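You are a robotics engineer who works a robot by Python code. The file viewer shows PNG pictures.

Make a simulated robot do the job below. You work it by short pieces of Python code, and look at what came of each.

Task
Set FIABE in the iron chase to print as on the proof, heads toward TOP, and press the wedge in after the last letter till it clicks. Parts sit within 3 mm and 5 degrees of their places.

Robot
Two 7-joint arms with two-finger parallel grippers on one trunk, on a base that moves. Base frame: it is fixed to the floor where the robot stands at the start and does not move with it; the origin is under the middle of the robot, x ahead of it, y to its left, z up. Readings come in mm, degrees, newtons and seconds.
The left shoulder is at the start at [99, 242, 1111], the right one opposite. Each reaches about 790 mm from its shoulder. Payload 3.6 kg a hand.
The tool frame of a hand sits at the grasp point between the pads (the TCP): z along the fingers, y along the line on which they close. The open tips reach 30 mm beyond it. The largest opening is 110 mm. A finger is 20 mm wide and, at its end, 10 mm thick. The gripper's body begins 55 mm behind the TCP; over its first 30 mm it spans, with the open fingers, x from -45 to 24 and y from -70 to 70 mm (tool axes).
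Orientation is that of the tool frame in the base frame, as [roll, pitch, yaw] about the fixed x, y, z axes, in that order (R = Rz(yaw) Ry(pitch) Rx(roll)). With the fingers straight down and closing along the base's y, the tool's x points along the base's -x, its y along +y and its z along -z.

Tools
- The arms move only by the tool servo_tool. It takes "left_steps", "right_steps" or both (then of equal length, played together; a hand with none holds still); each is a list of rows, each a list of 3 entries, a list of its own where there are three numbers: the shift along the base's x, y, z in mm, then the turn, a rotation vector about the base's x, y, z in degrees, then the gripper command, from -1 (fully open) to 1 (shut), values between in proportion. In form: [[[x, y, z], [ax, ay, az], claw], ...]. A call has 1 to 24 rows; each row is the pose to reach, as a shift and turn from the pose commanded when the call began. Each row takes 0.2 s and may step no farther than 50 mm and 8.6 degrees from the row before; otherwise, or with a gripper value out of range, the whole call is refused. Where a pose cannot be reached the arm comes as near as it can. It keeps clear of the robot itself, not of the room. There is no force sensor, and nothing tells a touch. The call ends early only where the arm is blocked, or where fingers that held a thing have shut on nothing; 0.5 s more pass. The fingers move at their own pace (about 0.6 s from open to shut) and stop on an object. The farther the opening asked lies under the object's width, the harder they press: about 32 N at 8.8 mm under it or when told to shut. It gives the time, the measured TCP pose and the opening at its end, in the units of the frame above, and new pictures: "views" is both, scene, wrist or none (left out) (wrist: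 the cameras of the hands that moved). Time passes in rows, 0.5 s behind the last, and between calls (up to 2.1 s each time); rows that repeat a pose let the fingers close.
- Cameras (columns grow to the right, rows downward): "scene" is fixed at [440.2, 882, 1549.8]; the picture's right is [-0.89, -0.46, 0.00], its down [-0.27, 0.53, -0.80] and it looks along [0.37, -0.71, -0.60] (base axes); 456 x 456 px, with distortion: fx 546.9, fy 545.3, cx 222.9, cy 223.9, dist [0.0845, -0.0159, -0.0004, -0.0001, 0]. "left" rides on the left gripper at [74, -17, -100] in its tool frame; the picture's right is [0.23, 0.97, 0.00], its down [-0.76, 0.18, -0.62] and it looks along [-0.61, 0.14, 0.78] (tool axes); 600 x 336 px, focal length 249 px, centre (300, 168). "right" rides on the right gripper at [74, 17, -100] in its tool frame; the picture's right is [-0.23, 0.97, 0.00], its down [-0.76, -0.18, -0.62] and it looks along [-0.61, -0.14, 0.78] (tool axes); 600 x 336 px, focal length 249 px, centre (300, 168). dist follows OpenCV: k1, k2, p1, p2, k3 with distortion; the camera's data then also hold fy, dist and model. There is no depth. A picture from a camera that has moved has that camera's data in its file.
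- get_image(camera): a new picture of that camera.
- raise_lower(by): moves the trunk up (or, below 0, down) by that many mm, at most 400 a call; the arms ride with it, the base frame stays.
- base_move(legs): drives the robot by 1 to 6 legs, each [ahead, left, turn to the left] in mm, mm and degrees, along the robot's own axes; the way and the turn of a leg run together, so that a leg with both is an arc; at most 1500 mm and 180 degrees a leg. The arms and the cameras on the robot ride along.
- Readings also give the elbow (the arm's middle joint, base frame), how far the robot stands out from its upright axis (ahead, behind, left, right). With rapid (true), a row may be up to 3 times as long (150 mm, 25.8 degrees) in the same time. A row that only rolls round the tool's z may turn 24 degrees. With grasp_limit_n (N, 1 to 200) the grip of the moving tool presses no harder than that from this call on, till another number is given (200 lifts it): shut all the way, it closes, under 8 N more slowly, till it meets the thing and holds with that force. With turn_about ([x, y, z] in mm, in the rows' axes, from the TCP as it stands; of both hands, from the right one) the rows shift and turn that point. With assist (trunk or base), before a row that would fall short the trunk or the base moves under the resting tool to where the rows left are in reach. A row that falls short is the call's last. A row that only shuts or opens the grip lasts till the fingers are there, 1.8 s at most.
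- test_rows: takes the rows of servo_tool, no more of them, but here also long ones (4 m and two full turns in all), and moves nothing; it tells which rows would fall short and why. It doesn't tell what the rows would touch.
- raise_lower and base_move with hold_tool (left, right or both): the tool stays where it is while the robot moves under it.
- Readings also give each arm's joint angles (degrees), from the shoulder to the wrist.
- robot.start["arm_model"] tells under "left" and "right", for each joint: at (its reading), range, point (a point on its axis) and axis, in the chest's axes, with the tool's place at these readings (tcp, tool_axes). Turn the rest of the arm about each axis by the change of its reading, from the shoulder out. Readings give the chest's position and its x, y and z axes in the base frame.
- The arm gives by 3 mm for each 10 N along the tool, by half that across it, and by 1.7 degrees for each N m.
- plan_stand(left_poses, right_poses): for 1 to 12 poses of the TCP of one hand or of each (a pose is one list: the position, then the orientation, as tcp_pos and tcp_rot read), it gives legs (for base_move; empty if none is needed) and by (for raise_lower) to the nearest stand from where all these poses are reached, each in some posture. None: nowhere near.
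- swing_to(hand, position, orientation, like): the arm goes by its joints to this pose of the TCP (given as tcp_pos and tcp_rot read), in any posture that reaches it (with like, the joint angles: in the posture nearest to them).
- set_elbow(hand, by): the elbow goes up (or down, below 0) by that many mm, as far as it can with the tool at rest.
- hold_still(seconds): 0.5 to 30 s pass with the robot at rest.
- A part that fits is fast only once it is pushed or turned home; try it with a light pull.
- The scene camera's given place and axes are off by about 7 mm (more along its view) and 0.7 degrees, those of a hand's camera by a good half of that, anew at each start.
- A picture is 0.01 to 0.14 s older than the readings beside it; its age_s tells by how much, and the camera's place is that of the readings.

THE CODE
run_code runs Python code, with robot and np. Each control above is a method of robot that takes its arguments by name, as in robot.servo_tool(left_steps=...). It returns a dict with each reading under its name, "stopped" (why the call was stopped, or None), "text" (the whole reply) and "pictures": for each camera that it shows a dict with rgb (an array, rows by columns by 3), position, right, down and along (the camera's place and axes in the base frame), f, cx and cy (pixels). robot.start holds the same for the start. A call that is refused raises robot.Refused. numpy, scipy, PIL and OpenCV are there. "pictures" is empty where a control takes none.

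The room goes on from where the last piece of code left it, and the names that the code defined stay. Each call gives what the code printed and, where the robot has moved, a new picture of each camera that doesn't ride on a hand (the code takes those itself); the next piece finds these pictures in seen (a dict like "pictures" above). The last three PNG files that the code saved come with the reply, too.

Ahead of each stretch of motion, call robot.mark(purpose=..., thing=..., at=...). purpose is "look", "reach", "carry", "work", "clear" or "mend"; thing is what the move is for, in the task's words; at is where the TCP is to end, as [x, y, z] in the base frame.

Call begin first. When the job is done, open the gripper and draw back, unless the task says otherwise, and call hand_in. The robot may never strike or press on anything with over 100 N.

Request:
begin()

```text
The code runs in /workdir/runs/start0.
clock: 0.0
left_tcp_pos: [491.4, 228.4, 1137.4]
left_tcp_rot: [180.0, 0.1, -179.8]
left_gripper_width: 110.1
left_joint angles: [138.3, 43.2, -99.3, 95.1, 163.6, -129.1, 99.4]
left_elbow: [299.4, 433.6, 1250.0]
right_tcp_pos: [377.7, -164.3, 1175.6]
right_tcp_rot: [-179.9, 0.0, 180.0]
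right_gripper_width: 109.8
right_joint angles: [145.5, 41.4, -90.5, 111.8, -95.4, 129.0, -151.2]
right_elbow: [286.2, -425.6, 1282.0]
trunk travel left (down, up): [-228.0, 535.0]
robot x, y, heading: [4.2, 2.6, -0.1]
stands out: [546.0, 270.0, 505.0, 487.0]
chest position: [79.6, 0.1, 1115.6]
chest axes: [[0.9755, 0.0, -0.2201], [0.0, 1.0, 0.0], [0.2201, 0.0, 0.9755]]
at 0 s; pictures: scene
```

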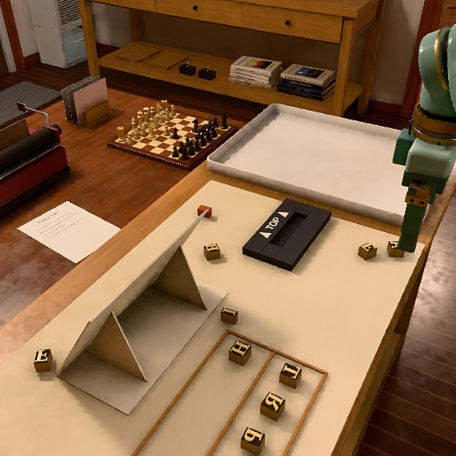

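```python
from PIL import Image
import cv2, json
print(robot.start.keys())
print(robot.start['text'])
def save(p,name,scale=2):
    im=Image.fromarray(p['rgb']); im=im.resize((im.width*scale,im.height*scale),Image.LANCZOS); im.save(name)
P={}
for c in ['scene','left','right']:
    r=robot.get_image(camera=c)
    p=r['pictures'][c]; P[c]=p
    print({k:v for k,v in p.items() if k!='rgb'})
    save(p,c+'.png',3 if c=='scene' else 2)
print(robot.start['arm_model'])
```

```text
dict_keys(['stopped', 'text', 'clock', 'left_tcp_pos', 'left_tcp_rot', 'left_gripper_width', 'left_joint angles', 'left_elbow', 'right_tcp_pos', 'right_tcp_rot', 'right_gripper_width', 'right_joint angles', 'right_elbow', 'trunk travel left (down, up)', 'robot x, y, heading', 'stands out', 'chest position', 'chest axes', 'pictures', 'arm_model'])
clock: 0.0
left_tcp_pos: [491.4, 228.4, 1137.4]
left_tcp_rot: [180.0, 0.1, -179.8]
left_gripper_width: 110.1
left_joint angles: [138.3, 43.2, -99.3, 95.1, 163.6, -129.1, 99.4]
left_elbow: [299.4, 433.6, 1250.0]
right_tcp_pos: [377.7, -164.3, 1175.6]
right_tcp_rot: [-179.9, 0.0, 180.0]
right_gripper_width: 109.8
right_joint angles: [145.5, 41.4, -90.5, 111.8, -95.4, 129.0, -151.2]
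right_elbow: [286.2, -425.6, 1282.0]
trunk travel left (down, up): [-228.0, 535.0]
robot x, y, heading: [4.2, 2.6, -0.1]
stands out: [546.0, 270.0, 505.0, 487.0]
chest position: [79.6, 0.1, 1115.6]
chest axes: [[0.9755, 0.0, -0.2201], [0.0, 1.0, 0.0], [0.2201, 0.0, 0.9755]]
{'position': array([ 440.2,  882. , 1549.8]), 'right': array([-0.8875, -0.4607,  0.    ]), 'down': array([-0.2746,  0.5291, -0.8029]), 'along': array([ 0.3699, -0.7126, -0.5961]), 'f': 546.9, 'cx': 222.9, 'cy': 223.9, 'fy': 545.3, 'dist': array([ 0.0845, -0.0159, -0.0004, -0.0001,  0.    ]), 'model': 'radial', 'age_s': 0.115}
{'position': array([ 417. ,  210.7, 1238.6]), 'right': array([-0.2282,  0.9736, -0.0012]), 'down': array([0.7619, 0.1793, 0.6223]), 'along': array([ 0.6061,  0.1412, -0.7828]), 'f': 248.9, 'cx': 300.0, 'cy': 168.0, 'age_s': 0.115}
{'position': array([ 305.1, -147.2, 1274.5]), 'right': array([ 2.259e-01,  9.742e-01, -8.000e-04]), 'down': array([ 0.7619, -0.1761,  0.6233]), 'along': array([ 0.607 , -0.1414, -0.782 ]), 'f': 248.9, 'cx': 300.0, 'cy': 168.0, 'age_s': 0.117}
{'left': {'at': [138.25, 43.19, -99.29, 95.08, 163.63, -129.11, 99.37], 'range': [[-66.0, 170.0], [-23.0, 147.0], [-147.0, 147.0], [2.0, 144.0], [-164.0, 164.0], [-164.0, 164.0], [-172.0, 172.0]], 'point': [[19.3, 173.7, 0.2], [19.3, 241.7, 0.2], [64.7, 305.8, 51.1], [187.3, 434.3, 181.5], [251.2, 380.6, 230.3], [354.0, 228.4, 298.3], [366.1, 228.4, 244.6]], 'axis': [[0.0, -1.0, 0.0], [-0.7464, 0.0, 0.6654], [-0.4851, -0.6845, -0.5442], [0.6631, 0.1177, -0.7392], [-0.5248, 0.7773, -0.347], [-0.9437, 0.1402, 0.2997], [-0.2202, 0.0002, 0.9755]], 'slides': [False, False, False, False, False, False, False], 'tcp': [395.8, 228.4, 113.0], 'tool_axes': [[-0.9755, -0.001, -0.2202], [-0.001, 1.0, -0.0004], [0.2202, -0.0002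, -0.9755]]}, 'right': {'at': [145.48, 41.36, -90.48, 111.84, -95.44, 128.95, -151.21], 'range': [[-66.0, 170.0], [-23.0, 147.0], [-147.0, 147.0], [2.0, 144.0], [-164.0, 164.0], [-164.0, 164.0], [-172.0, 172.0]], 'point': [[19.3, -173.7, 0.2], [19.3, -241.7, 0.2], [59.1, -303.6, 58.1], [163.0, -426.0, 208.9], [196.7, -348.9, 256.5], [235.0, -164.3, 309.6], [247.0, -164.3, 255.9]], 'axis': [[0.0, -1.0, 0.0], [0.8243, 0.0, -0.5662], [0.425, -0.6607, 0.6187], [-0.8211, 0.0063, 0.5707], [0.1955, 0.9425, 0.2709], [-0.2971, 0.7589, -0.5795], [0.2198, 0.0001, -0.9756]], 'slides': [False, False, False, False, False, False, False], 'tcp': [276.7, -164.3, 124.2], 'tool_axes': [[-0.9756, -0.0002, -0.2198], [-0.0002, 1.0, 0.0001], [0.2198, 0.0001, -0.9756]]}}
at 0 s; pictures: scene.png, left.png, right.png
```

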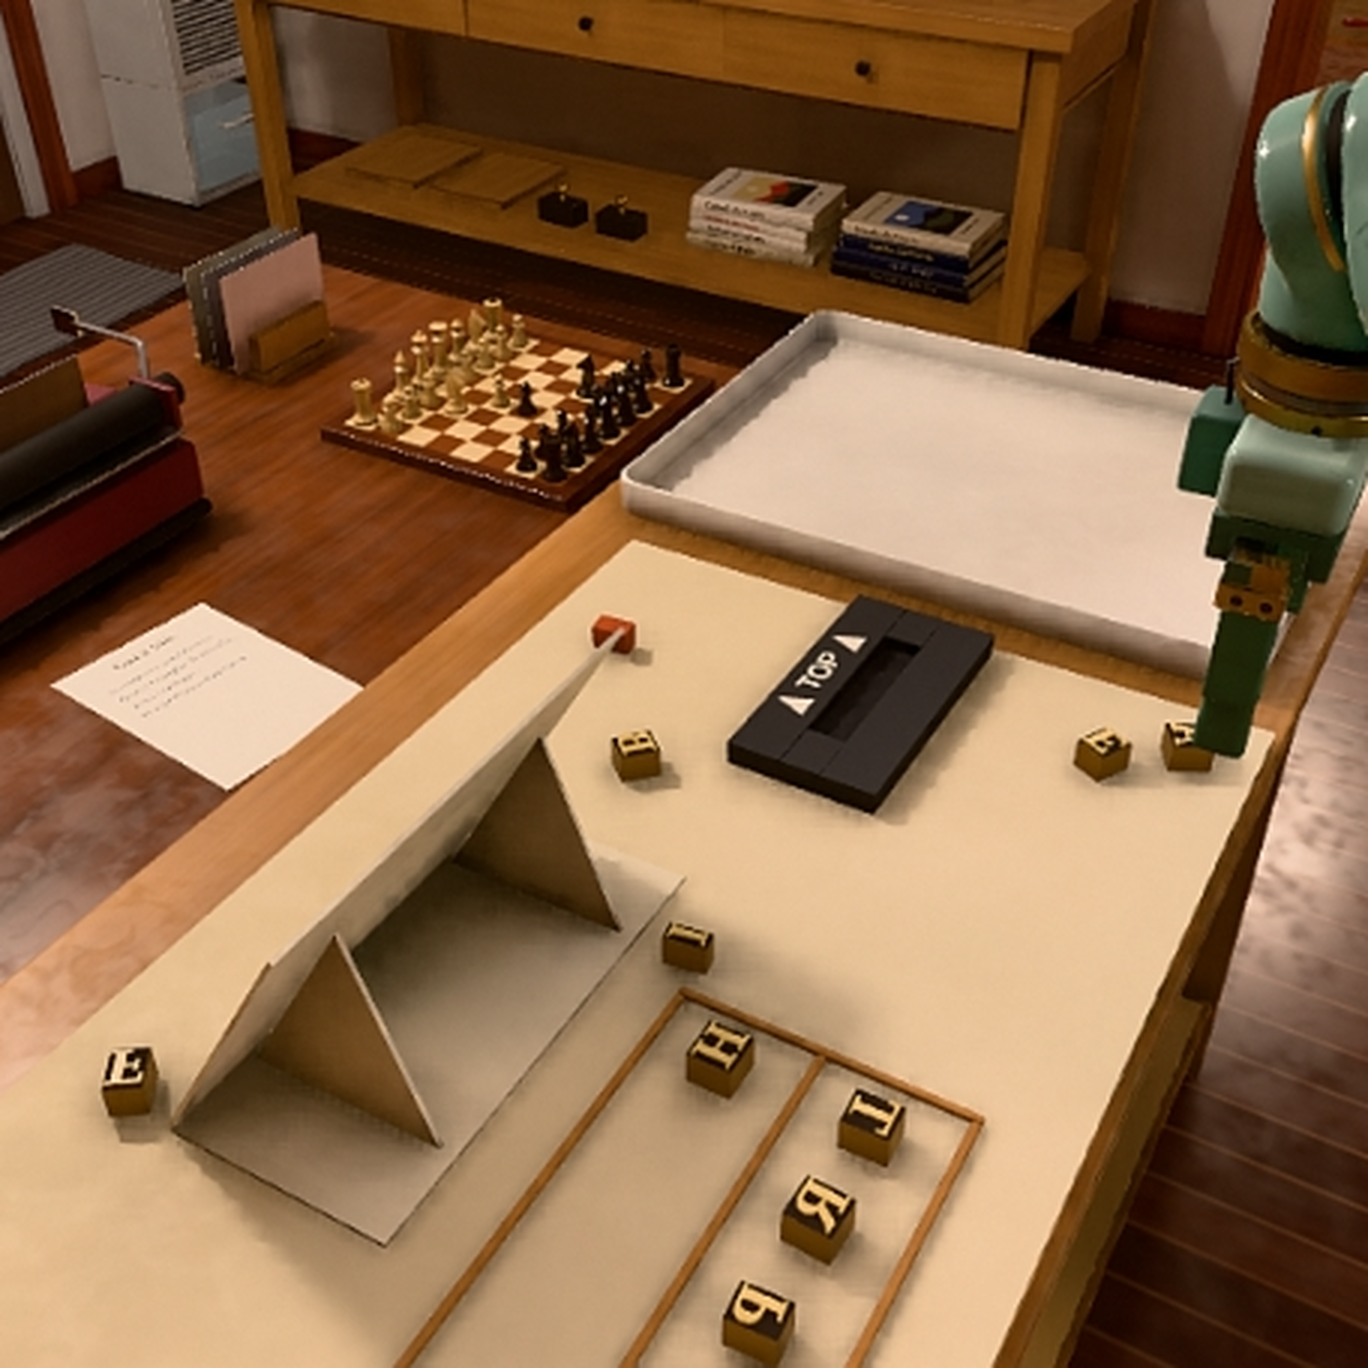

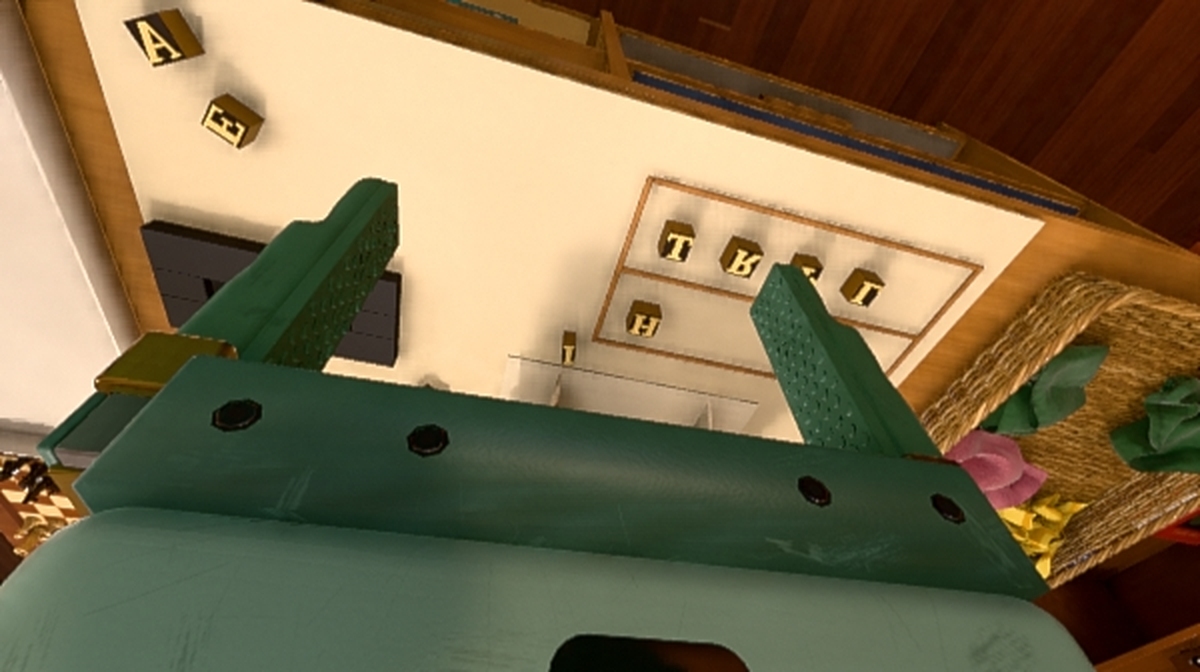

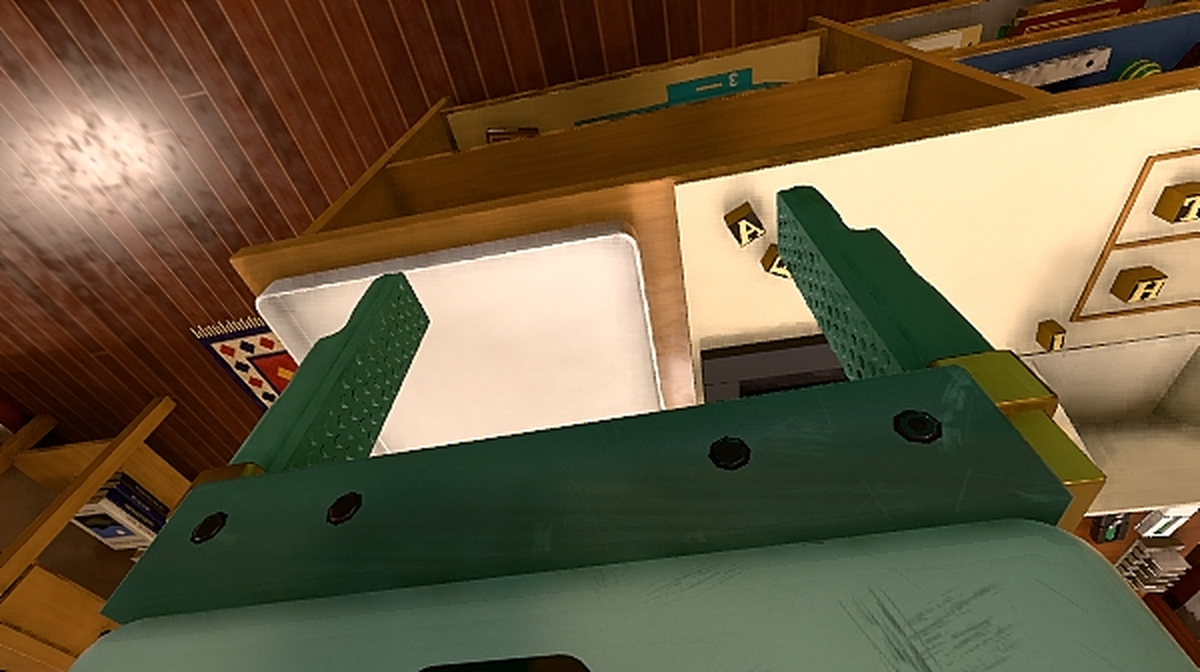

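```python
def Kd(p):
    K=np.array([[p['f'],0,p['cx']],[0,p.get('fy',p['f']),p['cy']],[0,0,1.]])
    return K,np.array(p.get('dist',np.zeros(5)),float)
def Rc(p):
    R=np.array([p['right'],p['down'],p['along']],float)
    u,s,vt=np.linalg.svd(R); return u@vt
def ray(p,uv):
    K,d=Kd(p)
    n=cv2.undistortPoints(np.array([[uv]],float),K,d)[0,0]
    v=Rc(p).T@np.array([n[0],n[1],1]); return np.array(p['position'],float),v/np.linalg.norm(v)
def onz(p,uv,z):
    o,v=ray(p,uv); return o+v*(z-o[2])/v[2]
def proj(p,X):
    K,d=Kd(p); X=np.atleast_2d(np.array(X,float))
    Xc=(X-np.array(p['position']))@Rc(p).T
    return cv2.projectPoints(Xc,np.zeros(3),np.zeros(3),K,d)[0][:,0]
def tri(obs):
    A=np.zeros((3,3));b=np.zeros(3)
    rs=[ray(p,uv) for p,uv in obs]
    for o,v in rs:
        M=np.eye(3)-np.outer(v,v);A+=M;b+=M@o
    X=np.linalg.solve(A,b)
    return X.round(1),[round(float(np.linalg.norm(np.cross(X-o,v))),1) for o,v in rs]
def s3(u,v): return ((u+.5)/3-.5,(v+.5)/3-.5)
def s2(u,v): return ((u+.5)/2-.5,(v+.5)/2-.5)
S,L,Rr=P['scene'],P['left'],P['right']
print('tray corner near',tri([(S,s3(983,1120)),(L,s2(650,178)),(Rr,s2(1150,157))]))
print('tray corner far',tri([(S,s3(684,992)),(L,s2(595,339)),(Rr,s2(1073,318))]))
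print('stand base corner',tri([(S,s3(686,878)),(L,s2(509,355))]))
print('stand base corner2',tri([(S,s3(385,1245)),(L,s2(758,403))]))
print('mat corner',tri([(S,s3(1273,732)),(Rr,s2(675,184))]))
print('H',tri([(S,s3(720,1043)),(L,s2(645,325)),(Rr,s2(1147,290))]))
print('T',tri([(S,s3(873,1113)),(L,s2(678,247))]))
print('F',tri([(S,s3(1105,742)),(L,s2(225,125))]))
print('chase corner',tri([(S,s3(877,795)),(L,s2(402,275))]))
def crop(p,box,scale,name):
    im=Image.fromarray(p['rgb']).crop(box); im.resize((im.width*scale,im.height*scale),Image.BICUBIC).save(name)
crop(S,(180,180,430,290),5,'a.png')
crop(S,(20,190,260,456),4,'b.png')
crop(L,(40,0,160,90),8,'c.png')
```

```text
tray corner near (array([559. , 291.9, 825.4]), [6.7, 5.2, 5.2])
tray corner far (array([740.8, 285.8, 826.2]), [5.2, 5.6, 4.9])
stand base corner (array([787.1, 194.8, 817.8]), [3.7, 3.7])
stand base corner2 (array([803.4, 499.8, 810.7]), [1.7, 1.7])
mat corner (array([ 487.8, -119.3,  825.8]), [4.9, 4.9])
H (array([697.9, 326.6, 846. ]), [4.8, 5.4, 5.6])
T (array([608.2, 328.1, 836.7]), [3.3, 3.3])
F (array([586. , -43.2, 836.1]), [5.7, 5.7])
chase corner (array([699.6,  84.5, 834.9]), [0.6, 0.6])
at 0 s; pictures: a.png, b.png, c.png
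```

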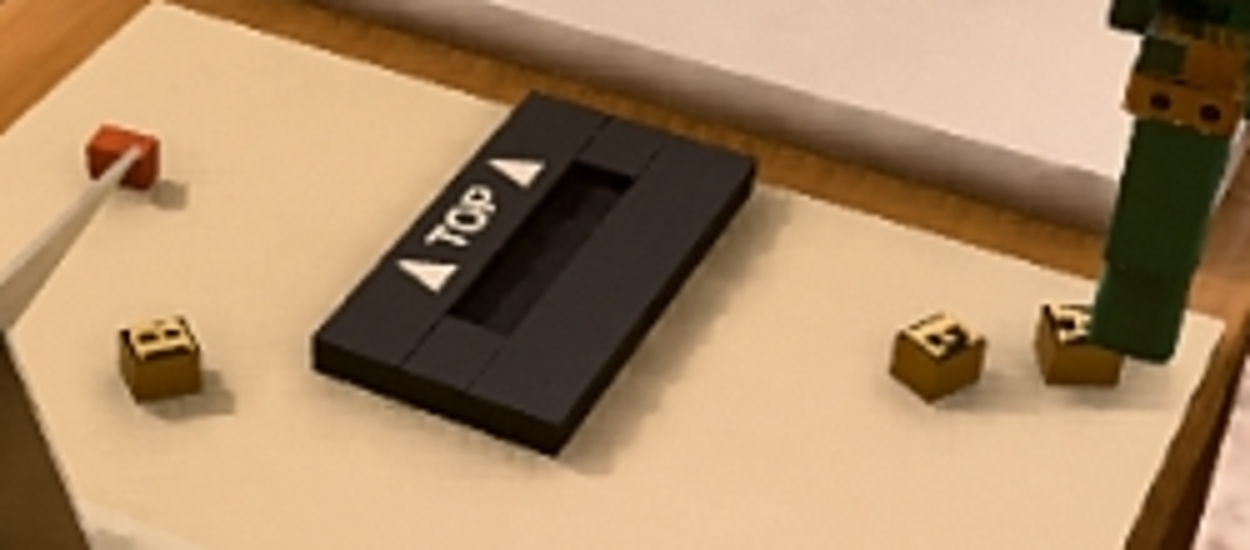

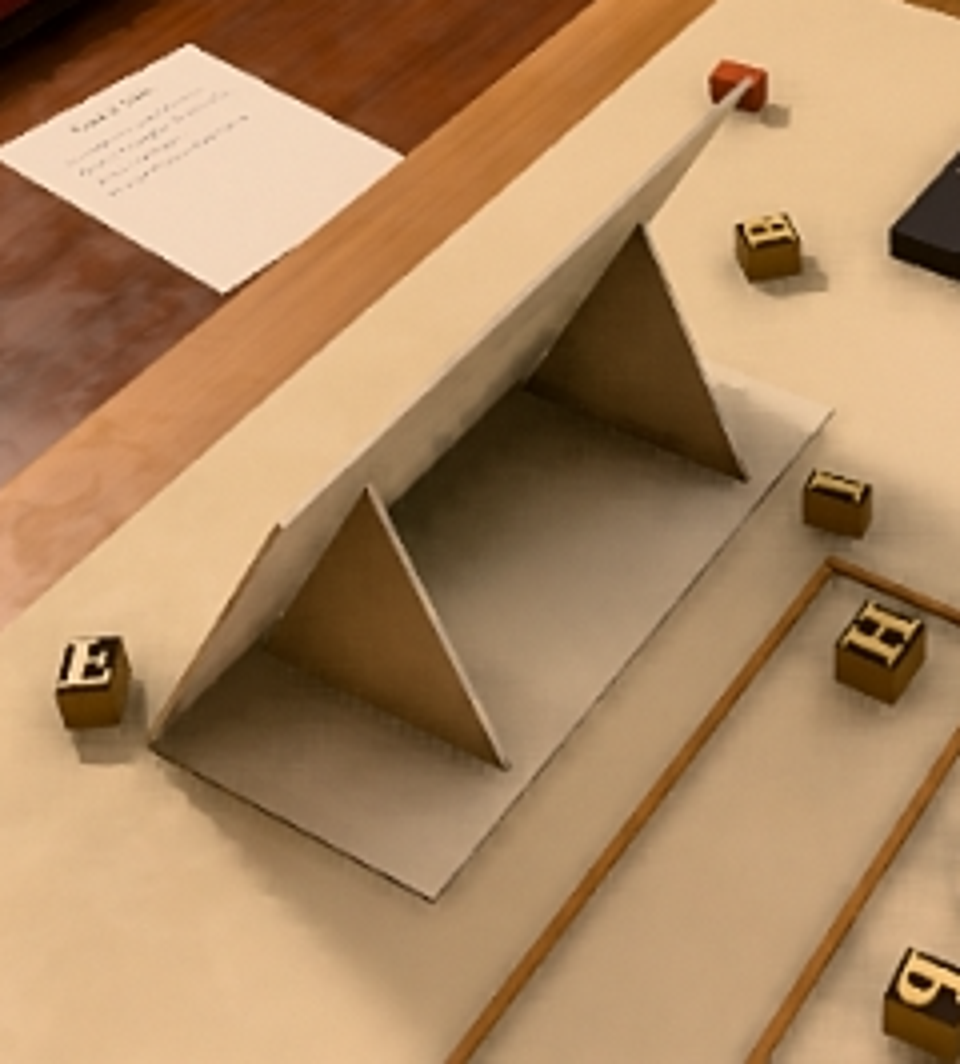

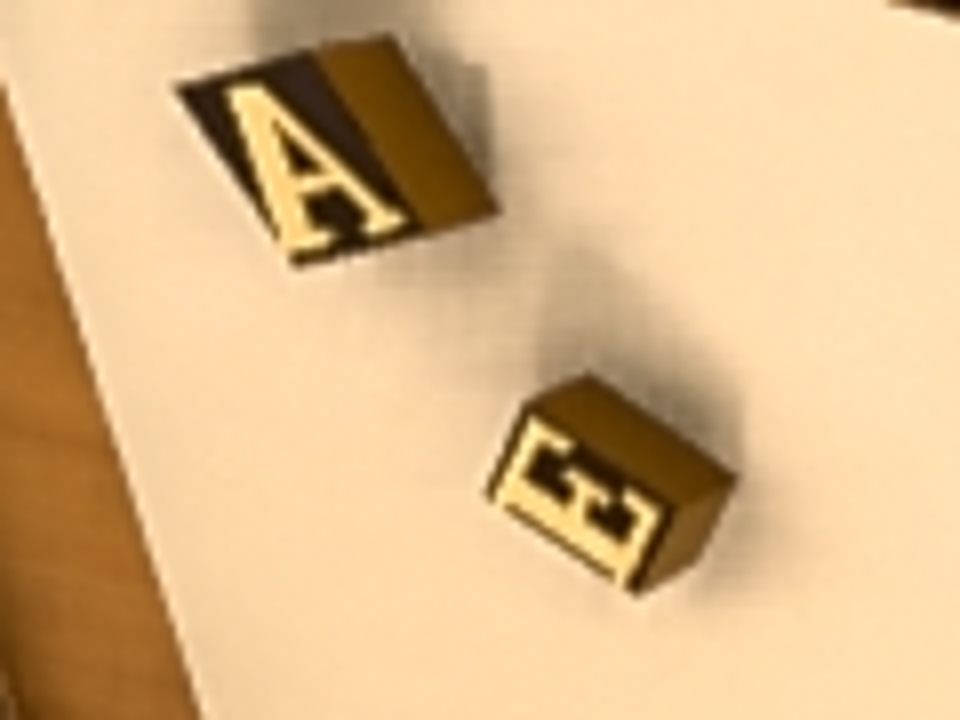

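```python
def topview(p,z,x0,x1,y0,y1,s,name=None,grid=None):
    # picture up = +x, picture left = +y
    xs=np.arange(x1,x0,-1/s); ys=np.arange(y1,y0,-1/s)
    X,Y=np.meshgrid(xs,ys,indexing='ij')
    pts=np.stack([X.ravel(),Y.ravel(),np.full(X.size,z,float)],1)
    Xc=(pts-np.array(p['position']))@Rc(p).T
    K,d=Kd(p)
    a=Xc[:,0]/Xc[:,2];b=Xc[:,1]/Xc[:,2];r2=a*a+b*b
    k=1+d[0]*r2+d[1]*r2*r2
    u=(a*k+2*d[2]*a*b+d[3]*(r2+2*a*a))*K[0,0]+K[0,2]; v=(b*k+d[2]*(r2+2*b*b)+2*d[3]*a*b)*K[1,1]+K[1,2]
    u[Xc[:,2]<=0]=-10
    im=cv2.remap(p['rgb'],u.reshape(X.shape).astype('f4'),v.reshape(X.shape).astype('f4'),cv2.INTER_CUBIC)
    if grid:
        for x in np.arange(np.ceil(x0/grid)*grid,x1,grid):
            r=int(round((x1-x)*s)); cv2.line(im,(0,r),(12,r),(0,0,255),1); cv2.putText(im,str(int(x)),(14,r+4),0,.4,(0,0,255),1)
            for y in np.arange(np.ceil(y0/grid)*grid,y1,grid):
                c=int(round((y1-y)*s)); cv2.drawMarker(im,(c,r),(0,120,255),0,5)
        for y in np.arange(np.ceil(y0/grid)*grid,y1,grid):
            c=int(round((y1-y)*s)); cv2.line(im,(c,0),(c,12),(0,0,255),1); cv2.putText(im,str(int(y)),(c-12,24),0,.4,(0,0,255),1)
    if name: Image.fromarray(im).save(name)
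    return im
topview(S,842,450,1100,-200,650,1.4,'a.png',50)
crop(S,(25,340,65,385),20,'b.png')
topview(L,842,450,900,-200,650,1.4,'c.png',50)
for n,uv,z in [('F',(128,1066),842),('B',(638,742),842),('wedge',(614,623),842),('I',(688,935),842),('stand far-left',(175,1130),819),('stand nl',(385,1245),819),('stand nr',(686,878),819),('mat far',(635,541),818)]:
    print(n,onz(S,s3(*uv),z).round())
```

```text
F [975. 489. 842.]
B [862. 117. 842.]
wedge [946.  -1. 842.]
I [749. 264. 842.]
stand far-left [939. 498. 819.]
stand nl [797. 505. 819.]
stand nr [783. 199. 819.]
mat far [1006. -144.  818.]
at 0 s; pictures: a.png, b.png, c.png
```

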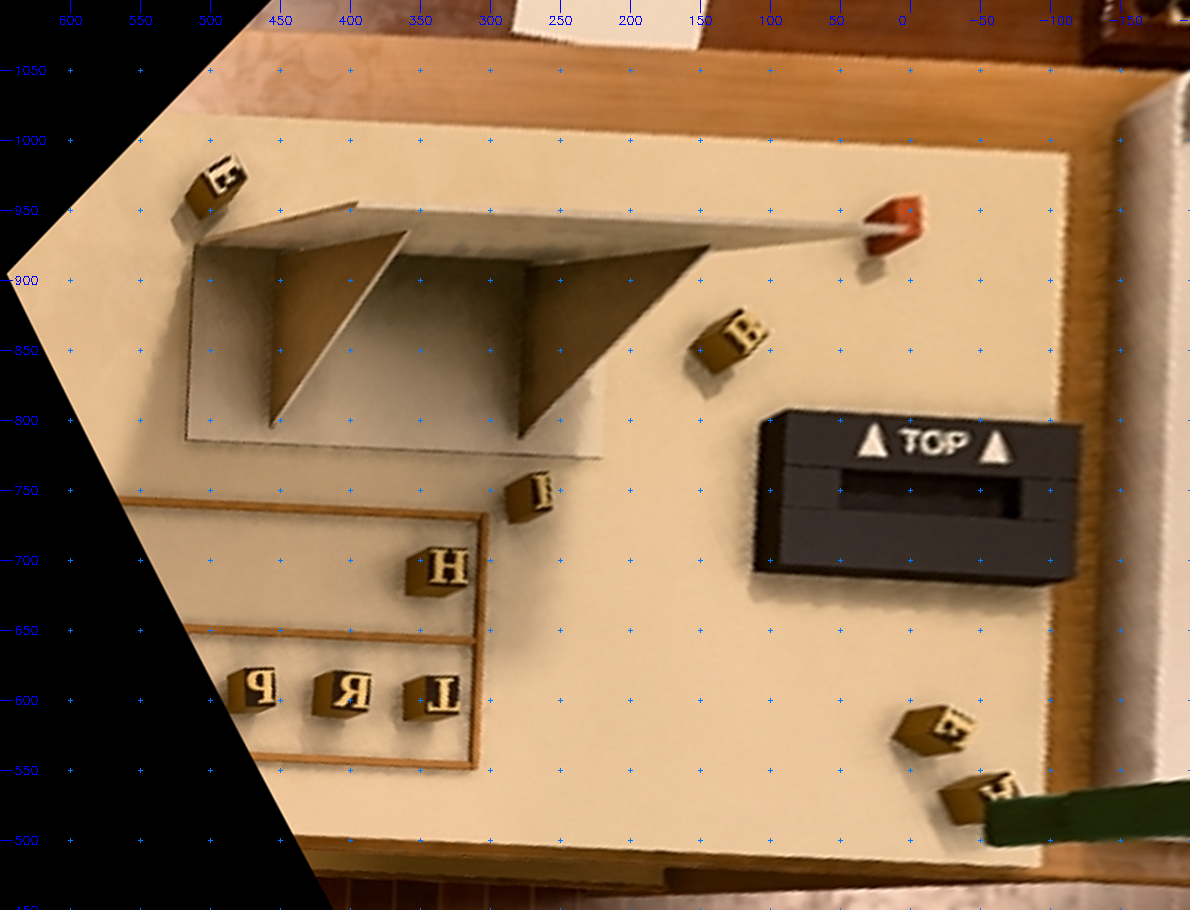

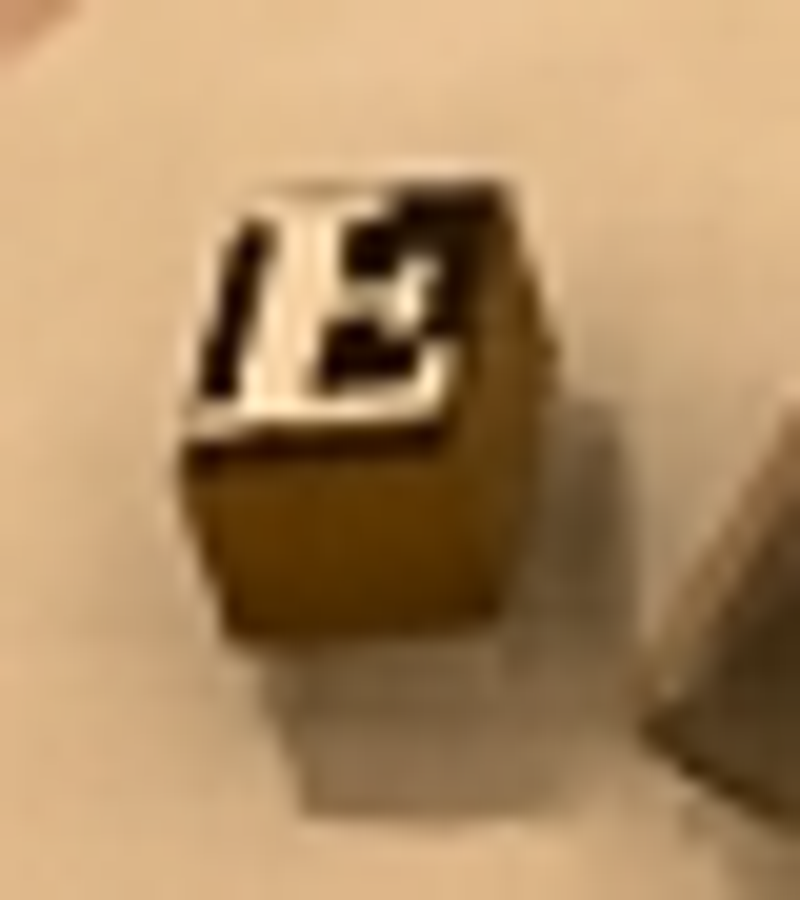

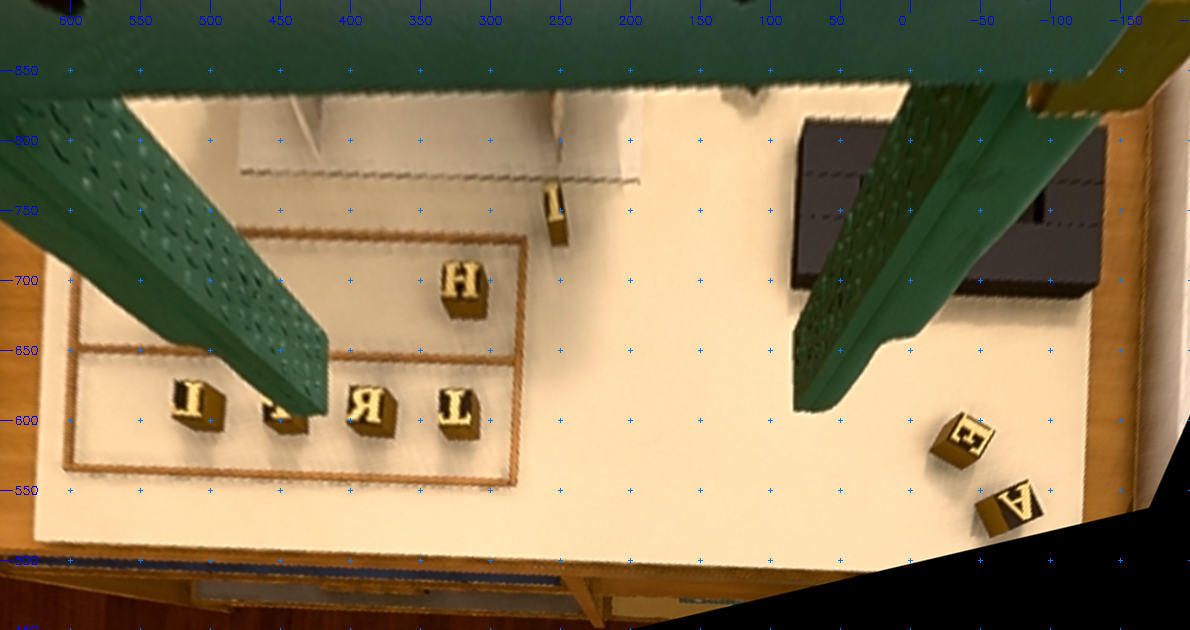

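```python
def ony(p,uv,y):
    o,v=ray(p,uv); return o+v*(y-o[1])/v[1]
print('board top left',ony(S,s3(270,965),501).round(),'top right',ony(S,s3(622,634),196).round())
from scipy.spatial.transform import Rotation as Rot
for name,pose in [('F',[975,489,865,180,0,-150]),('F2',[975,489,865,180,0,30]),('wedge',[946,0,865,180,0,90]),('B',[862,117,865,180,0,90]),('chase',[750,-60,865,180,0,90]),('chase',[750,-60,865,180,0,-90]),('A',[540,-75,865,180,0,90])]:
    for h in ['left','right']:
        try:
            r=robot.plan_stand(**{h+'_poses':[pose]}); print(name,h,r['text'])
        except Exception as e: print(name,h,'ERR',e)
```

```text
board top left [843. 501. 995.] top right [828. 196. 994.]
F left legs: [[225.0, 300.0, 0.0], [0.0, 0.0, -30.0]]
by: -100.0
F right legs: [[225.0, 375.0, 0.0], [0.0, 0.0, 60.0]]
by: -100.0
F2 left legs: [[225.0, 300.0, 0.0], [0.0, 0.0, -30.0]]
by: -100.0
F2 right legs: [[225.0, 375.0, 0.0], [0.0, 0.0, 60.0]]
by: -100.0
wedge left legs: [[225.0, -75.0, 0.0], [0.0, 0.0, -30.0]]
by: -100.0
wedge right legs: [[225.0, 75.0, 0.0], [0.0, 0.0, 30.0]]
by: -100.0
B left legs: [[225.0, -75.0, 0.0], [0.0, 0.0, -15.0]]
by: 0.0
B right legs: [[225.0, 150.0, 0.0], [0.0, 0.0, 15.0]]
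by: -100.0
chase left legs: [[225.0, -150.0, 0.0]]
by: 0.0
chase right legs: [[150.0, 75.0, 0.0]]
by: -100.0
chase left legs: [[225.0, -150.0, 0.0]]
by: 0.0
chase right legs: [[150.0, 75.0, 0.0]]
by: -100.0
A left legs: [[0.0, 0.0, -15.0]]
by: 0.0
A right legs: []
by: 0.0
at 0 s; pictures: scene
```

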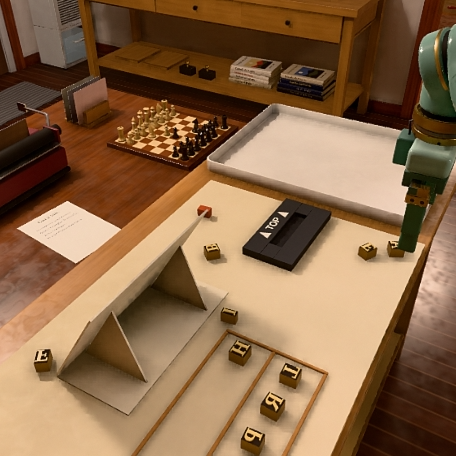

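```python
print('furn top corner',onz(Rr,s2(232,256),818).round(),'bottom',onz(Rr,s2(445,100),0).round(),'mid bottom',onz(Rr,s2(812,20),0).round())
print('L mid bottom',onz(L,s2(605,12),0).round(), onz(L,s2(945,125),0).round())
print(tri([(Rr,s2(815,19)),(L,s2(606,13))]))
def c20(u,v): return (25+(u+.5)/20-.5,340+(v+.5)/20-.5)
for uv in [(228,640),(500,620),(556,365)]: print('Fbot',onz(S,c20(*uv),819).round(1))
for uv in [(178,470),(445,450),(505,182),(245,190)]: print('Ftop',onz(S,c20(*uv),843).round(1))
for pose in [[1050,489,865,180,0,30],[1100,489,865,180,0,30],[1200,489,865,180,0,30]]:
    print(pose,robot.plan_stand(left_poses=[pose])['text'])
print(robot.plan_stand(left_poses=[[946,0,865,180,0,90],[750,-70,865,180,0,90],[750,260,865,180,0,90],[862,117,865,180,0,90]],right_poses=[[540,-75,865,180,0,110],[750,0,865,180,0,-90]])['text'])
r=robot.test_rows(left_steps=[[[0,0,0],[0,0,-90],0],[[100,0,-50],[0,0,-150],0],[[300,0,-200],[0,0,-150],0]]);print(r)
```

```text
furn top corner [ 469. -579.  818.] bottom [ 511. -575.   -0.] mid bottom [541. 269.   0.]
L mid bottom [529. 245.   0.] [ 564. 1084.    0.]
(array([522.8, 244.5,  92.5]), [1.2, 1.2])
Fbot [977.3 506.6 819. ]
Fbot [959.2 495.3 819. ]
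Fbot [973.1 473.2 819. ]
Ftop [975.  508.1 843. ]
Ftop [957.6 497.2 843. ]
Ftop [972.3 474.  843. ]
Ftop [990.6 484.  843. ]
[1050, 489, 865, 180, 0, 30] legs: [[225.0, 450.0, 0.0], [0.0, 0.0, -60.0]]
by: -100.0
[1100, 489, 865, 180, 0, 30] legs: None
by: None
[1200, 489, 865, 180, 0, 30] legs: None
by: None
legs: None
by: None
{'stopped': None, 'text': 'left hand would fall short: row 3 (row 3: the arm is stretched; short by 121.0 mm and 0.0 degrees; no clear posture reaches the last pose from here; it does with the base 100.0 mm ahead and 0.0 to the left and the trunk moved by -150.0; with assist the robot looks for a place from which the rows are in reach)', 'left hand would fall short': 'row 3 (row 3: the arm is stretched; short by 121.0 mm and 0.0 degrees; no clear posture reaches the last pose from here; it does with the base 100.0 mm ahead and 0.0 to the left and the trunk moved by -150.0; with assist the robot looks for a place from which the rows are in reach)', 'pictures': {}}
at 0 s; pictures: scene
```

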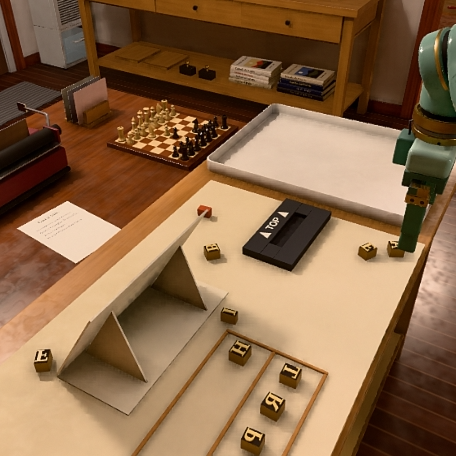

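```python
from scipy.optimize import least_squares
AM=robot.start['arm_model']
def fk(h,q):
    m=AM[h]; R=np.eye(3); t=np.zeros(3); pts=[]
    for i in range(7):
        a=np.array(m['axis'][i]);a=a/np.linalg.norm(a);p=np.array(m['point'][i])
        pts.append(R@p+t)
        Ri=Rot.from_rotvec(a*np.radians(q[i]-m['at'][i])).as_matrix()
        t=t+R@(p-Ri@p); R=R@Ri
    return R@np.array(m['tcp'])+t,R@np.array(m['tool_axes']).T,np.array(pts)
CH0=np.array(robot.start['chest position']);CA0=np.array(robot.start['chest axes']).T
def Rz(a): return Rot.from_euler('z',a,degrees=True).as_matrix()
def chest(bx,by,hd): return Rz(hd)@CH0+[bx,by,0],Rz(hd)@CA0
def Rtool(yaw): return Rot.from_euler('xyz',[180,0,yaw],degrees=True).as_matrix()
def ik(h,ch,pos,R,q0,ez=None,bounds=False):
    c,A=ch
    def f(q):
        t,Rq,pts=fk(h,q)
        e=[*(A@t+c-pos),*(Rot.from_matrix(A@Rq@R.T).as_rotvec()*300)]
        if ez is not None: e.append(((A@pts[3]+c)[2]-ez)*.05)
        return np.r_[e,(q-q0)*.002]
    rg=np.array(AM[h]['range'])
    s=least_squares(f,np.clip(q0,rg[:,0]+.01,rg[:,1]-.01) if bounds else q0,bounds=(rg[:,0],rg[:,1]) if bounds else (-np.inf,np.inf))
    return s.x,np.linalg.norm(s.fun[:6]),A@fk(h,s.x)[2][3]+c
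np.set_printoptions(suppress=True,precision=1,linewidth=160)
q0=np.array(AM['left']['at'])
for nm,st,pos,yaw in [('F',(225,330,-30),(974,490,864),33),('chase',(200,0,-30),(750,-70,868),-92),('I',(200,0,-30),(750,258,864),-92),('A',(200,0,-30),(540,-75,864),110),('B',(200,0,-30),(862,117,864),0),('W',(200,0,-30),(946,0,864),0),('chase2',(130,0,-30),(750,-70,868),-92),('A2',(130,0,-30),(540,-75,864),110)]:
    for ez in [1120,1200,1280]:
        for qq in [q0,np.r_[q0[:4],60,129,0]]:
            q,e,el=ik('left',chest(*st),np.array(pos),Rtool(yaw),qq,ez)
            print(nm,ez,(q+180)%360-180,round(e,1),el)
```

```text
F 1120 [ 108.8   57.8 -113.6   61.4  128.5  -90.1  -89. ] 0.0 [ 719.8  611.9 1119.9]
F 1120 [ 108.7   57.8 -113.4   61.4 -104.7   90.1   37.8] 0.0 [ 719.8  612.  1119.8]
F 1200 [ 130.    37.9 -174.4   61.4  170.6  -64.  -115.8] 0.0 [ 728.2  537.3 1199.5]
F 1200 [ 130.    38.  -174.1   61.4  -44.6   64.1   29.7] 0.0 [ 728.2  538.  1199.2]
F 1280 [ 129.3   27.3  167.2   61.5 -163.9  -60.7 -130.6] 0.2 [ 729.   490.4 1208.9]
F 1280 [129.3  27.4 167.3  61.5 -16.6  60.7  16.9] 0.2 [ 729.   490.6 1208.9]
chase 1120 [ 106.5   44.4 -104.8  103.6  117.4  -92.7 -155.5] 0.0 [ 715.3  210.6 1120. ]
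chase 1120 [ 106.5   44.4 -104.8  103.6 -117.9   92.7  -30.8] 0.0 [ 715.3  210.7 1120.1]
chase 1200 [ 126.4   35.9 -132.9  103.6  123.3  -69.4 -166.5] 0.0 [ 706.2  178.5 1200. ]
chase 1200 [ 126.4   35.9 -132.9  103.6  -94.9   69.4  -24.7] 0.0 [ 706.2  178.4 1200. ]
chase 1280 [ 141.4   14.7 -161.6  103.6  147.6  -41.3  166.5] 0.0 [ 661.9   93.6 1280. ]
chase 1280 [ 141.4   14.7 -161.6  103.6  -53.7   41.3  -34.9] 0.0 [ 661.8   93.5 1280. ]
I 1120 [ 87.6 100.6 -88.2 117.4 113.8 -92.1 162.7] 0.0 [ 538.3  444.2 1119.9]
I 1120 [ 87.6 100.6 -88.2 117.4 113.8 -92.1 162.7] 0.0 [ 538.3  444.2 1119.9]
I 1200 [ 25.6 109.3 -39.7 117.4 115.4 -69.2 153.8] 0.0 [ 558.8  419.2 1199.9]
I 1200 [ 25.6 109.3 -39.7 117.4 115.4 -69.2 153.8] 0.0 [ 558.8  419.2 1199.9]
I 1280 [178.6  52.  148.9 117.4 126.2 -41.7 136.7] 0.0 [ 592.7  347.3 1280. ]
I 1280 [ -40.1  170.   -48.8  117.4   53.8   41.7 -172.5] 0.0 [ 663.3   99.2 1280. ]
A 1120 [ 106.1   31.9 -106.8  136.6  108.7  -92.8   93. ] 0.0 [ 718.9  142.8 1120. ]
A 1120 [ 55.1 -94.   57.4 136.7 -53.4 -92.7 -56.9] 0.0 [ 261.4 -117.6 1120.1]
A 1200 [ 123.3   24.8 -123.3  136.6  105.2  -70.5   86.9] 0.0 [ 703.3  114.3 1200. ]
A 1200 [   4.  -108.9   15.1  136.6  -66.3  -70.6  -67.2] 0.0 [ 293.7 -118.7 1199.8]
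A 1280 [ 139.6   11.3 -138.6  136.6  103.7  -44.3   79.5] 0.0 [ 653.2   66.2 1279.9]
A 1280 [  -7.2 -128.7   15.4  136.6  -80.7  -44.4  -75.7] 0.0 [ 360.5 -100.3 1279.7]
B 1120 [ 109.8   66.9 -110.1   91.3  119.7  -91.3  -99.3] 0.0 [ 672.2  325.5 1120. ]
B 1120 [ 109.9   66.9 -110.1   91.3 -114.5   91.2   26.5] 0.0 [ 672.2  325.5 1120.1]
B 1200 [ 137.6   54.4 -153.9   91.3  130.8  -67.3 -112.5] 0.0 [ 678.7  287.1 1199.9]
B 1200 [ 137.6   54.4 -153.9   91.3  -86.    67.3   30.6] 0.0 [ 678.7  287.  1200. ]
B 1280 [ 142.    20.7  166.    91.3 -172.5  -40.7 -161.8] 0.0 [ 674.1  140.9 1272.9]
B 1280 [141.7  19.5 164.7  91.3 -10.3  40.7  -5.3] 0.0 [ 673.5  134.4 1273. ]
W 1120 [ 107.1   36.2 -115.    51.4  133.5  -89.4 -111.5] 0.0 [ 719.3  167.6 1119.9]
W 1120 [ 107.2   36.2 -115.1   51.4  -99.    89.3   15.8] 0.0 [ 719.3  167.6 1120.1]
W 1200 [ 122.1   13.1  176.3   51.5 -162.6  -67.3 -144.6] 0.1 [ 698.7   75.  1184.7]
W 1200 [122.   12.7 175.6  51.5 -18.4  67.3  -1.9] 0.1 [ 698.3   73.5 1184.8]
W 1280 [ 122.1   12.8  175.7   51.7 -161.8  -67.2 -145. ] 0.4 [ 698.2   73.8 1185.3]
W 1280 [122.1  12.7 175.5  51.7 -18.4  67.2  -1.9] 0.4 [ 698.2   73.6 1185.3]
chase2 1120 [ 106.4   41.3 -105.5   86.7  121.   -92.2 -169.9] 0.0 [ 647.6  193.6 1120. ]
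chase2 1120 [ 106.4   41.3 -105.5   86.7  121.   -92.2 -169.9] 0.0 [ 647.6  193.6 1120. ]
chase2 1200 [ 125.8   31.4 -138.3   86.7  134.2  -68.1  176. ] 0.0 [ 636.8  155.4 1200. ]
chase2 1200 [ 125.8   31.4 -138.3   86.7  134.3  -68.   175.9] 0.0 [ 636.7  155.4 1200.1]
chase2 1280 [ 137.6    0.9  179.6   86.7 -168.8  -44.4  128.9] 0.0 [ 574.6   28.3 1266.3]
chase2 1280 [ 137.6    0.1  178.8   86.7 -167.   -44.4  127.6] 0.0 [ 572.9   25.2 1266.3]
A2 1120 [ 106.4   39.7 -106.2  127.9  111.2  -92.4   76.1] 0.0 [ 648.4  185.2 1120. ]
A2 1120 [115.7 -77.7 116.5 127.9 -56.  -92.5 -62.7] 0.0 [ 266.9 -145.3 1119.6]
A2 1200 [ 124.9   32.1 -126.9  127.9  109.9  -69.9   68.7] 0.0 [ 636.8  155.5 1200. ]
A2 1200 [150.8 -64.6 159.7 127.9 -71.4 -70.  -72. ] 0.0 [ 298.  -138.1 1199.8]
A2 1280 [ 140.8   16.8 -145.8  127.9  113.4  -43.1   57.3] 0.0 [ 593.1   98.  1279.9]
A2 1280 [157.7 -43.9 177.8 127.9 -91.  -43.2 -76.7] 0.0 [ 360.9 -103.1 1279.8]
at 0 s; pictures: none, as the robot has not moved
```

```python
def leg(cur,goal):
    d=(Rz(-cur[2])@np.array([goal[0]-cur[0],goal[1]-cur[1],0]))[:2]; th=np.radians(goal[2]-cur[2])
    if abs(th)>1e-4:
        M=np.array([[np.sin(th),-(1-np.cos(th))],[1-np.cos(th),np.sin(th)]])/th; d=np.linalg.solve(M,d)
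    return [float(d[0]),float(d[1]),float(goal[2]-cur[2])]
lg=leg((2,1,0),(224,320,-30));print(lg)
robot.mark(purpose='reach',thing='letter F',at=[974,490,864])
r=robot.base_move(legs=[lg]);print(r['text']);last=r
OBS=[('L0',L,robot.start)]
def snap(name,cam='left'):
    r=robot.get_image(camera=cam);p=r['pictures'][cam];OBS.append((name,p,r));P[name]=p
    save(p,name+'.png',2);return p
p=snap('L1');print(OBS[-1][2]['text'],p['position'])
p=snap('R1','right')
```

```text
[133.3907881898928, 369.7979728049474, -30.0]
clock: 2.8
left_tcp_pos: [760.2, 274.6, 1136.9]
left_tcp_rot: [180.0, -0.2, 150.2]
left_gripper_width: 110.1
left_joint angles: [138.2, 43.2, -99.3, 95.1, 163.6, -129.1, 99.4]
left_elbow: [700.4, 546.8, 1250.0]
right_tcp_pos: [467.0, -8.8, 1175.9]
right_tcp_rot: [180.0, -0.1, 150.2]
right_gripper_width: 109.8
right_joint angles: [145.5, 41.3, -90.5, 111.8, -95.4, 129.0, -151.2]
right_elbow: [257.1, -190.0, 1283.2]
trunk travel left (down, up): [-228.0, 535.0]
robot x, y, heading: [216.5, 323.1, -29.9]
stands out: [546.0, 275.0, 505.0, 486.0]
chest position: [289.9, 280.9, 1115.7]
chest axes: [[0.8463, -0.485, -0.2203], [0.4971, 0.8677, -0.0006], [0.1914, -0.109, 0.9754]]
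taken [ 687.   295.9 1237.5]
at 3 s; pictures: scene, L1.png, R1.png
```

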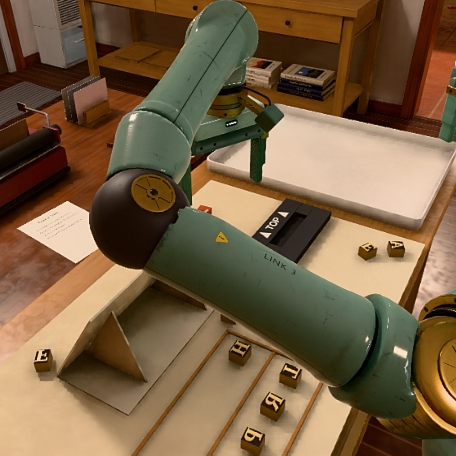

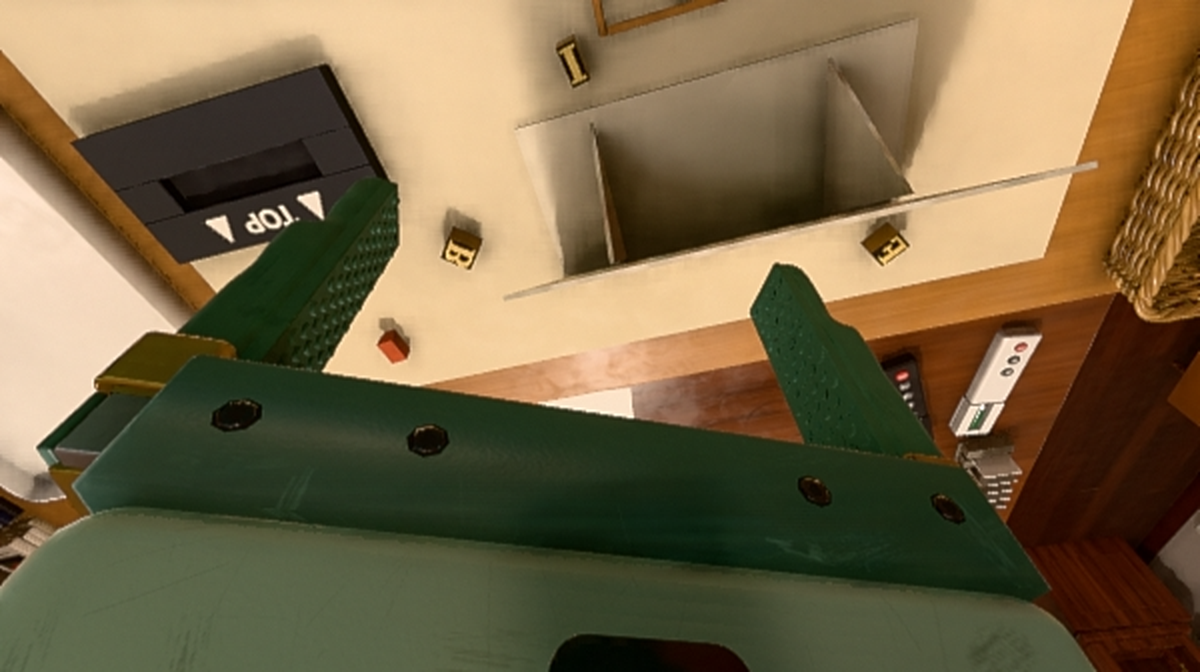

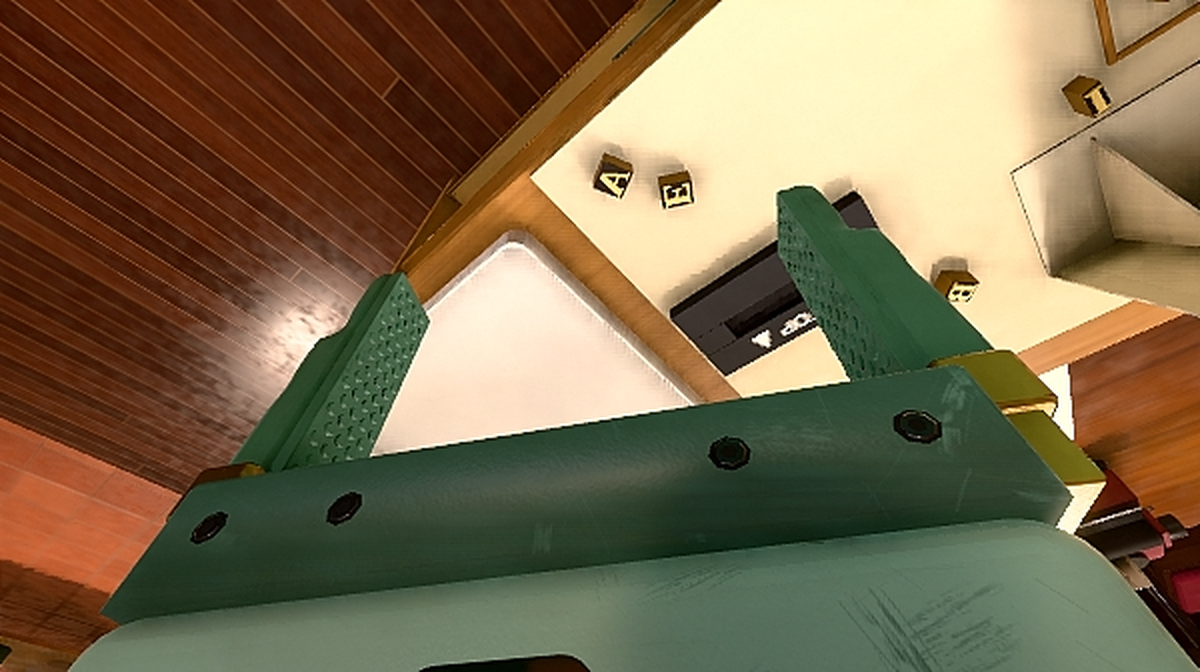

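```python
L1,R1=P['L1'],P['R1']
print('stand nr',tri([(L,s2(509,355)),(L1,s2(515,128))]),tri([(L,s2(509,355)),(L1,s2(515,128)),(R1,s2(1011,172))]))
print('stand nl',tri([(L,s2(758,403)),(L1,s2(917,19))]))
print('tray',tri([(L,s2(595,339)),(L1,s2(602,31))]))
print('chase nl',tri([(L,s2(402,275)),(L1,s2(319,65))]))
print('board tl',tri([(S,s3(270,965)),(L1,s2(1097,165))]))
print('board tr',tri([(S,s3(622,634)),(L1,s2(504,298))]))
print('F',tri([(S,s3(128,1068)),(L1,s2(890,249))]))
topview(L1,842,650,1030,-160,560,1.8,'a.png',50)
ims=[topview(L1,842,x-35,x+35,y-35,y+35,5,None,10) for x,y in [(975,485),(750,255),(862,112),(946,-5)]]
Image.fromarray(np.hstack(ims)).save('b.png')

def claw(w): return float(np.clip(1-2*w/110,-1,1))
CMD={'left':dict(p=np.array([760.2,274.3,1137.5]),yaw=150.2,w=110.)}
from scipy.interpolate import PchipInterpolator
def path(wps,h='left',vmax=40,rmax=8.0,minrows=2,ease=True):
    # wps: list of (x,y,z,yaw,width); smooth path from the commanded pose
    c=CMD[h]; W=np.array([[*c['p'],c['yaw'],c['w']]]+[list(w) for w in wps],float)
    cost=lambda D:np.maximum(np.maximum(np.linalg.norm(D[:,:3],axis=1)/vmax,np.abs(D[:,3])/rmax),1e-6)
    s=np.r_[0,np.cumsum(cost(np.diff(W,axis=0)))]
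    D=PchipInterpolator(s,W)(np.linspace(0,s[-1],600))
    s=np.r_[0,np.cumsum(cost(np.diff(D,axis=0)))]
    n=max(minrows,int(np.ceil(s[-1]+(1 if ease else 0))))
    wt=np.ones(n)
    if ease and n>2: wt[0]=wt[-1]=.5
    t=np.cumsum(wt)/wt.sum()*s[-1]
    Q=np.stack([np.interp(t,s,D[:,k]) for k in range(5)],1)
    return Q
def rows_of(Q,h='left'):
    c=CMD[h]
    return [[[float(v) for v in q[:3]-c['p']],[0.,0.,float(q[3]-c['yaw'])],claw(q[4])] for q in Q]
def test(Q,h='left'):
    t=robot.test_rows(**{h+'_steps':rows_of(np.array(Q,float),h)})['text'];print(len(Q),'rows:',t);return t
def play(Q,h='left',**kw):
    global last
    Q=np.array(Q,float)
    r=robot.servo_tool(**{h+'_steps':rows_of(Q,h)},**kw); last=r
    CMD[h]=dict(p=Q[-1,:3].copy(),yaw=Q[-1,3],w=Q[-1,4])
    print('stopped:',r['stopped'],'| cmd',Q[-1],'| read',r[h+'_tcp_pos'],r[h+'_tcp_rot'],r[h+'_gripper_width'],'| q',r[h+'_joint angles'],'elbow',r[h+'_elbow'],'chest',r['chest position'],'t',r['clock'])
    return r
Q=path([(950,465,1055,33,60)]);print(Q);test(Q)
test(np.vstack([Q,[[975,485,950,33,50],[975,485,863,33,50]]]))
```

```text
stand nr (array([779.1, 196.4, 830.5]), [2.6, 2.6]) (array([777.4, 197.6, 835.6]), [3.7, 2.5, 2.0])
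stand nl (array([792.3, 493.3, 825.6]), [3.0, 3.0])
tray (array([735.5, 281. , 832.3]), [2.0, 2.0])
chase nl (array([696.3,  85.6, 841.2]), [0.6, 0.6])
board tl (array([839.1, 503. , 997.3]), [1.6, 1.6])
board tr (array([829.6, 193.6, 991.7]), [0.4, 0.4])
F (array([976. , 486.4, 834.2]), [2.9, 2.9])
[[ 766.5  280.7 1134.8  146.3  108.3]
 [ 779.2  293.4 1129.2  138.5  105. ]
 [ 791.8  306.1 1123.8  130.7  101.7]
 [ 804.5  318.8 1118.2  122.9   98.3]
 [ 817.1  331.5 1112.8  115.    95. ]
 [ 829.8  344.2 1107.2  107.2   91.7]
 [ 842.4  356.9 1101.8   99.4   88.3]
 [ 855.1  369.6 1096.2   91.6   85. ]
 [ 867.8  382.4 1090.8   83.8   81.7]
 [ 880.4  395.1 1085.2   76.    78.3]
 [ 893.1  407.8 1079.8   68.2   75. ]
 [ 905.7  420.5 1074.2   60.3   71.7]
 [ 918.4  433.2 1068.8   52.5   68.3]
 [ 931.   445.9 1063.2   44.7   65. ]
 [ 943.7  458.6 1057.8   36.9   61.7]
 [ 950.   465.  1055.    33.    60. ]]
16 rows: every row is in reach
18 rows: every row is in reach
at 3 s; pictures: scene, a.png, b.png
```

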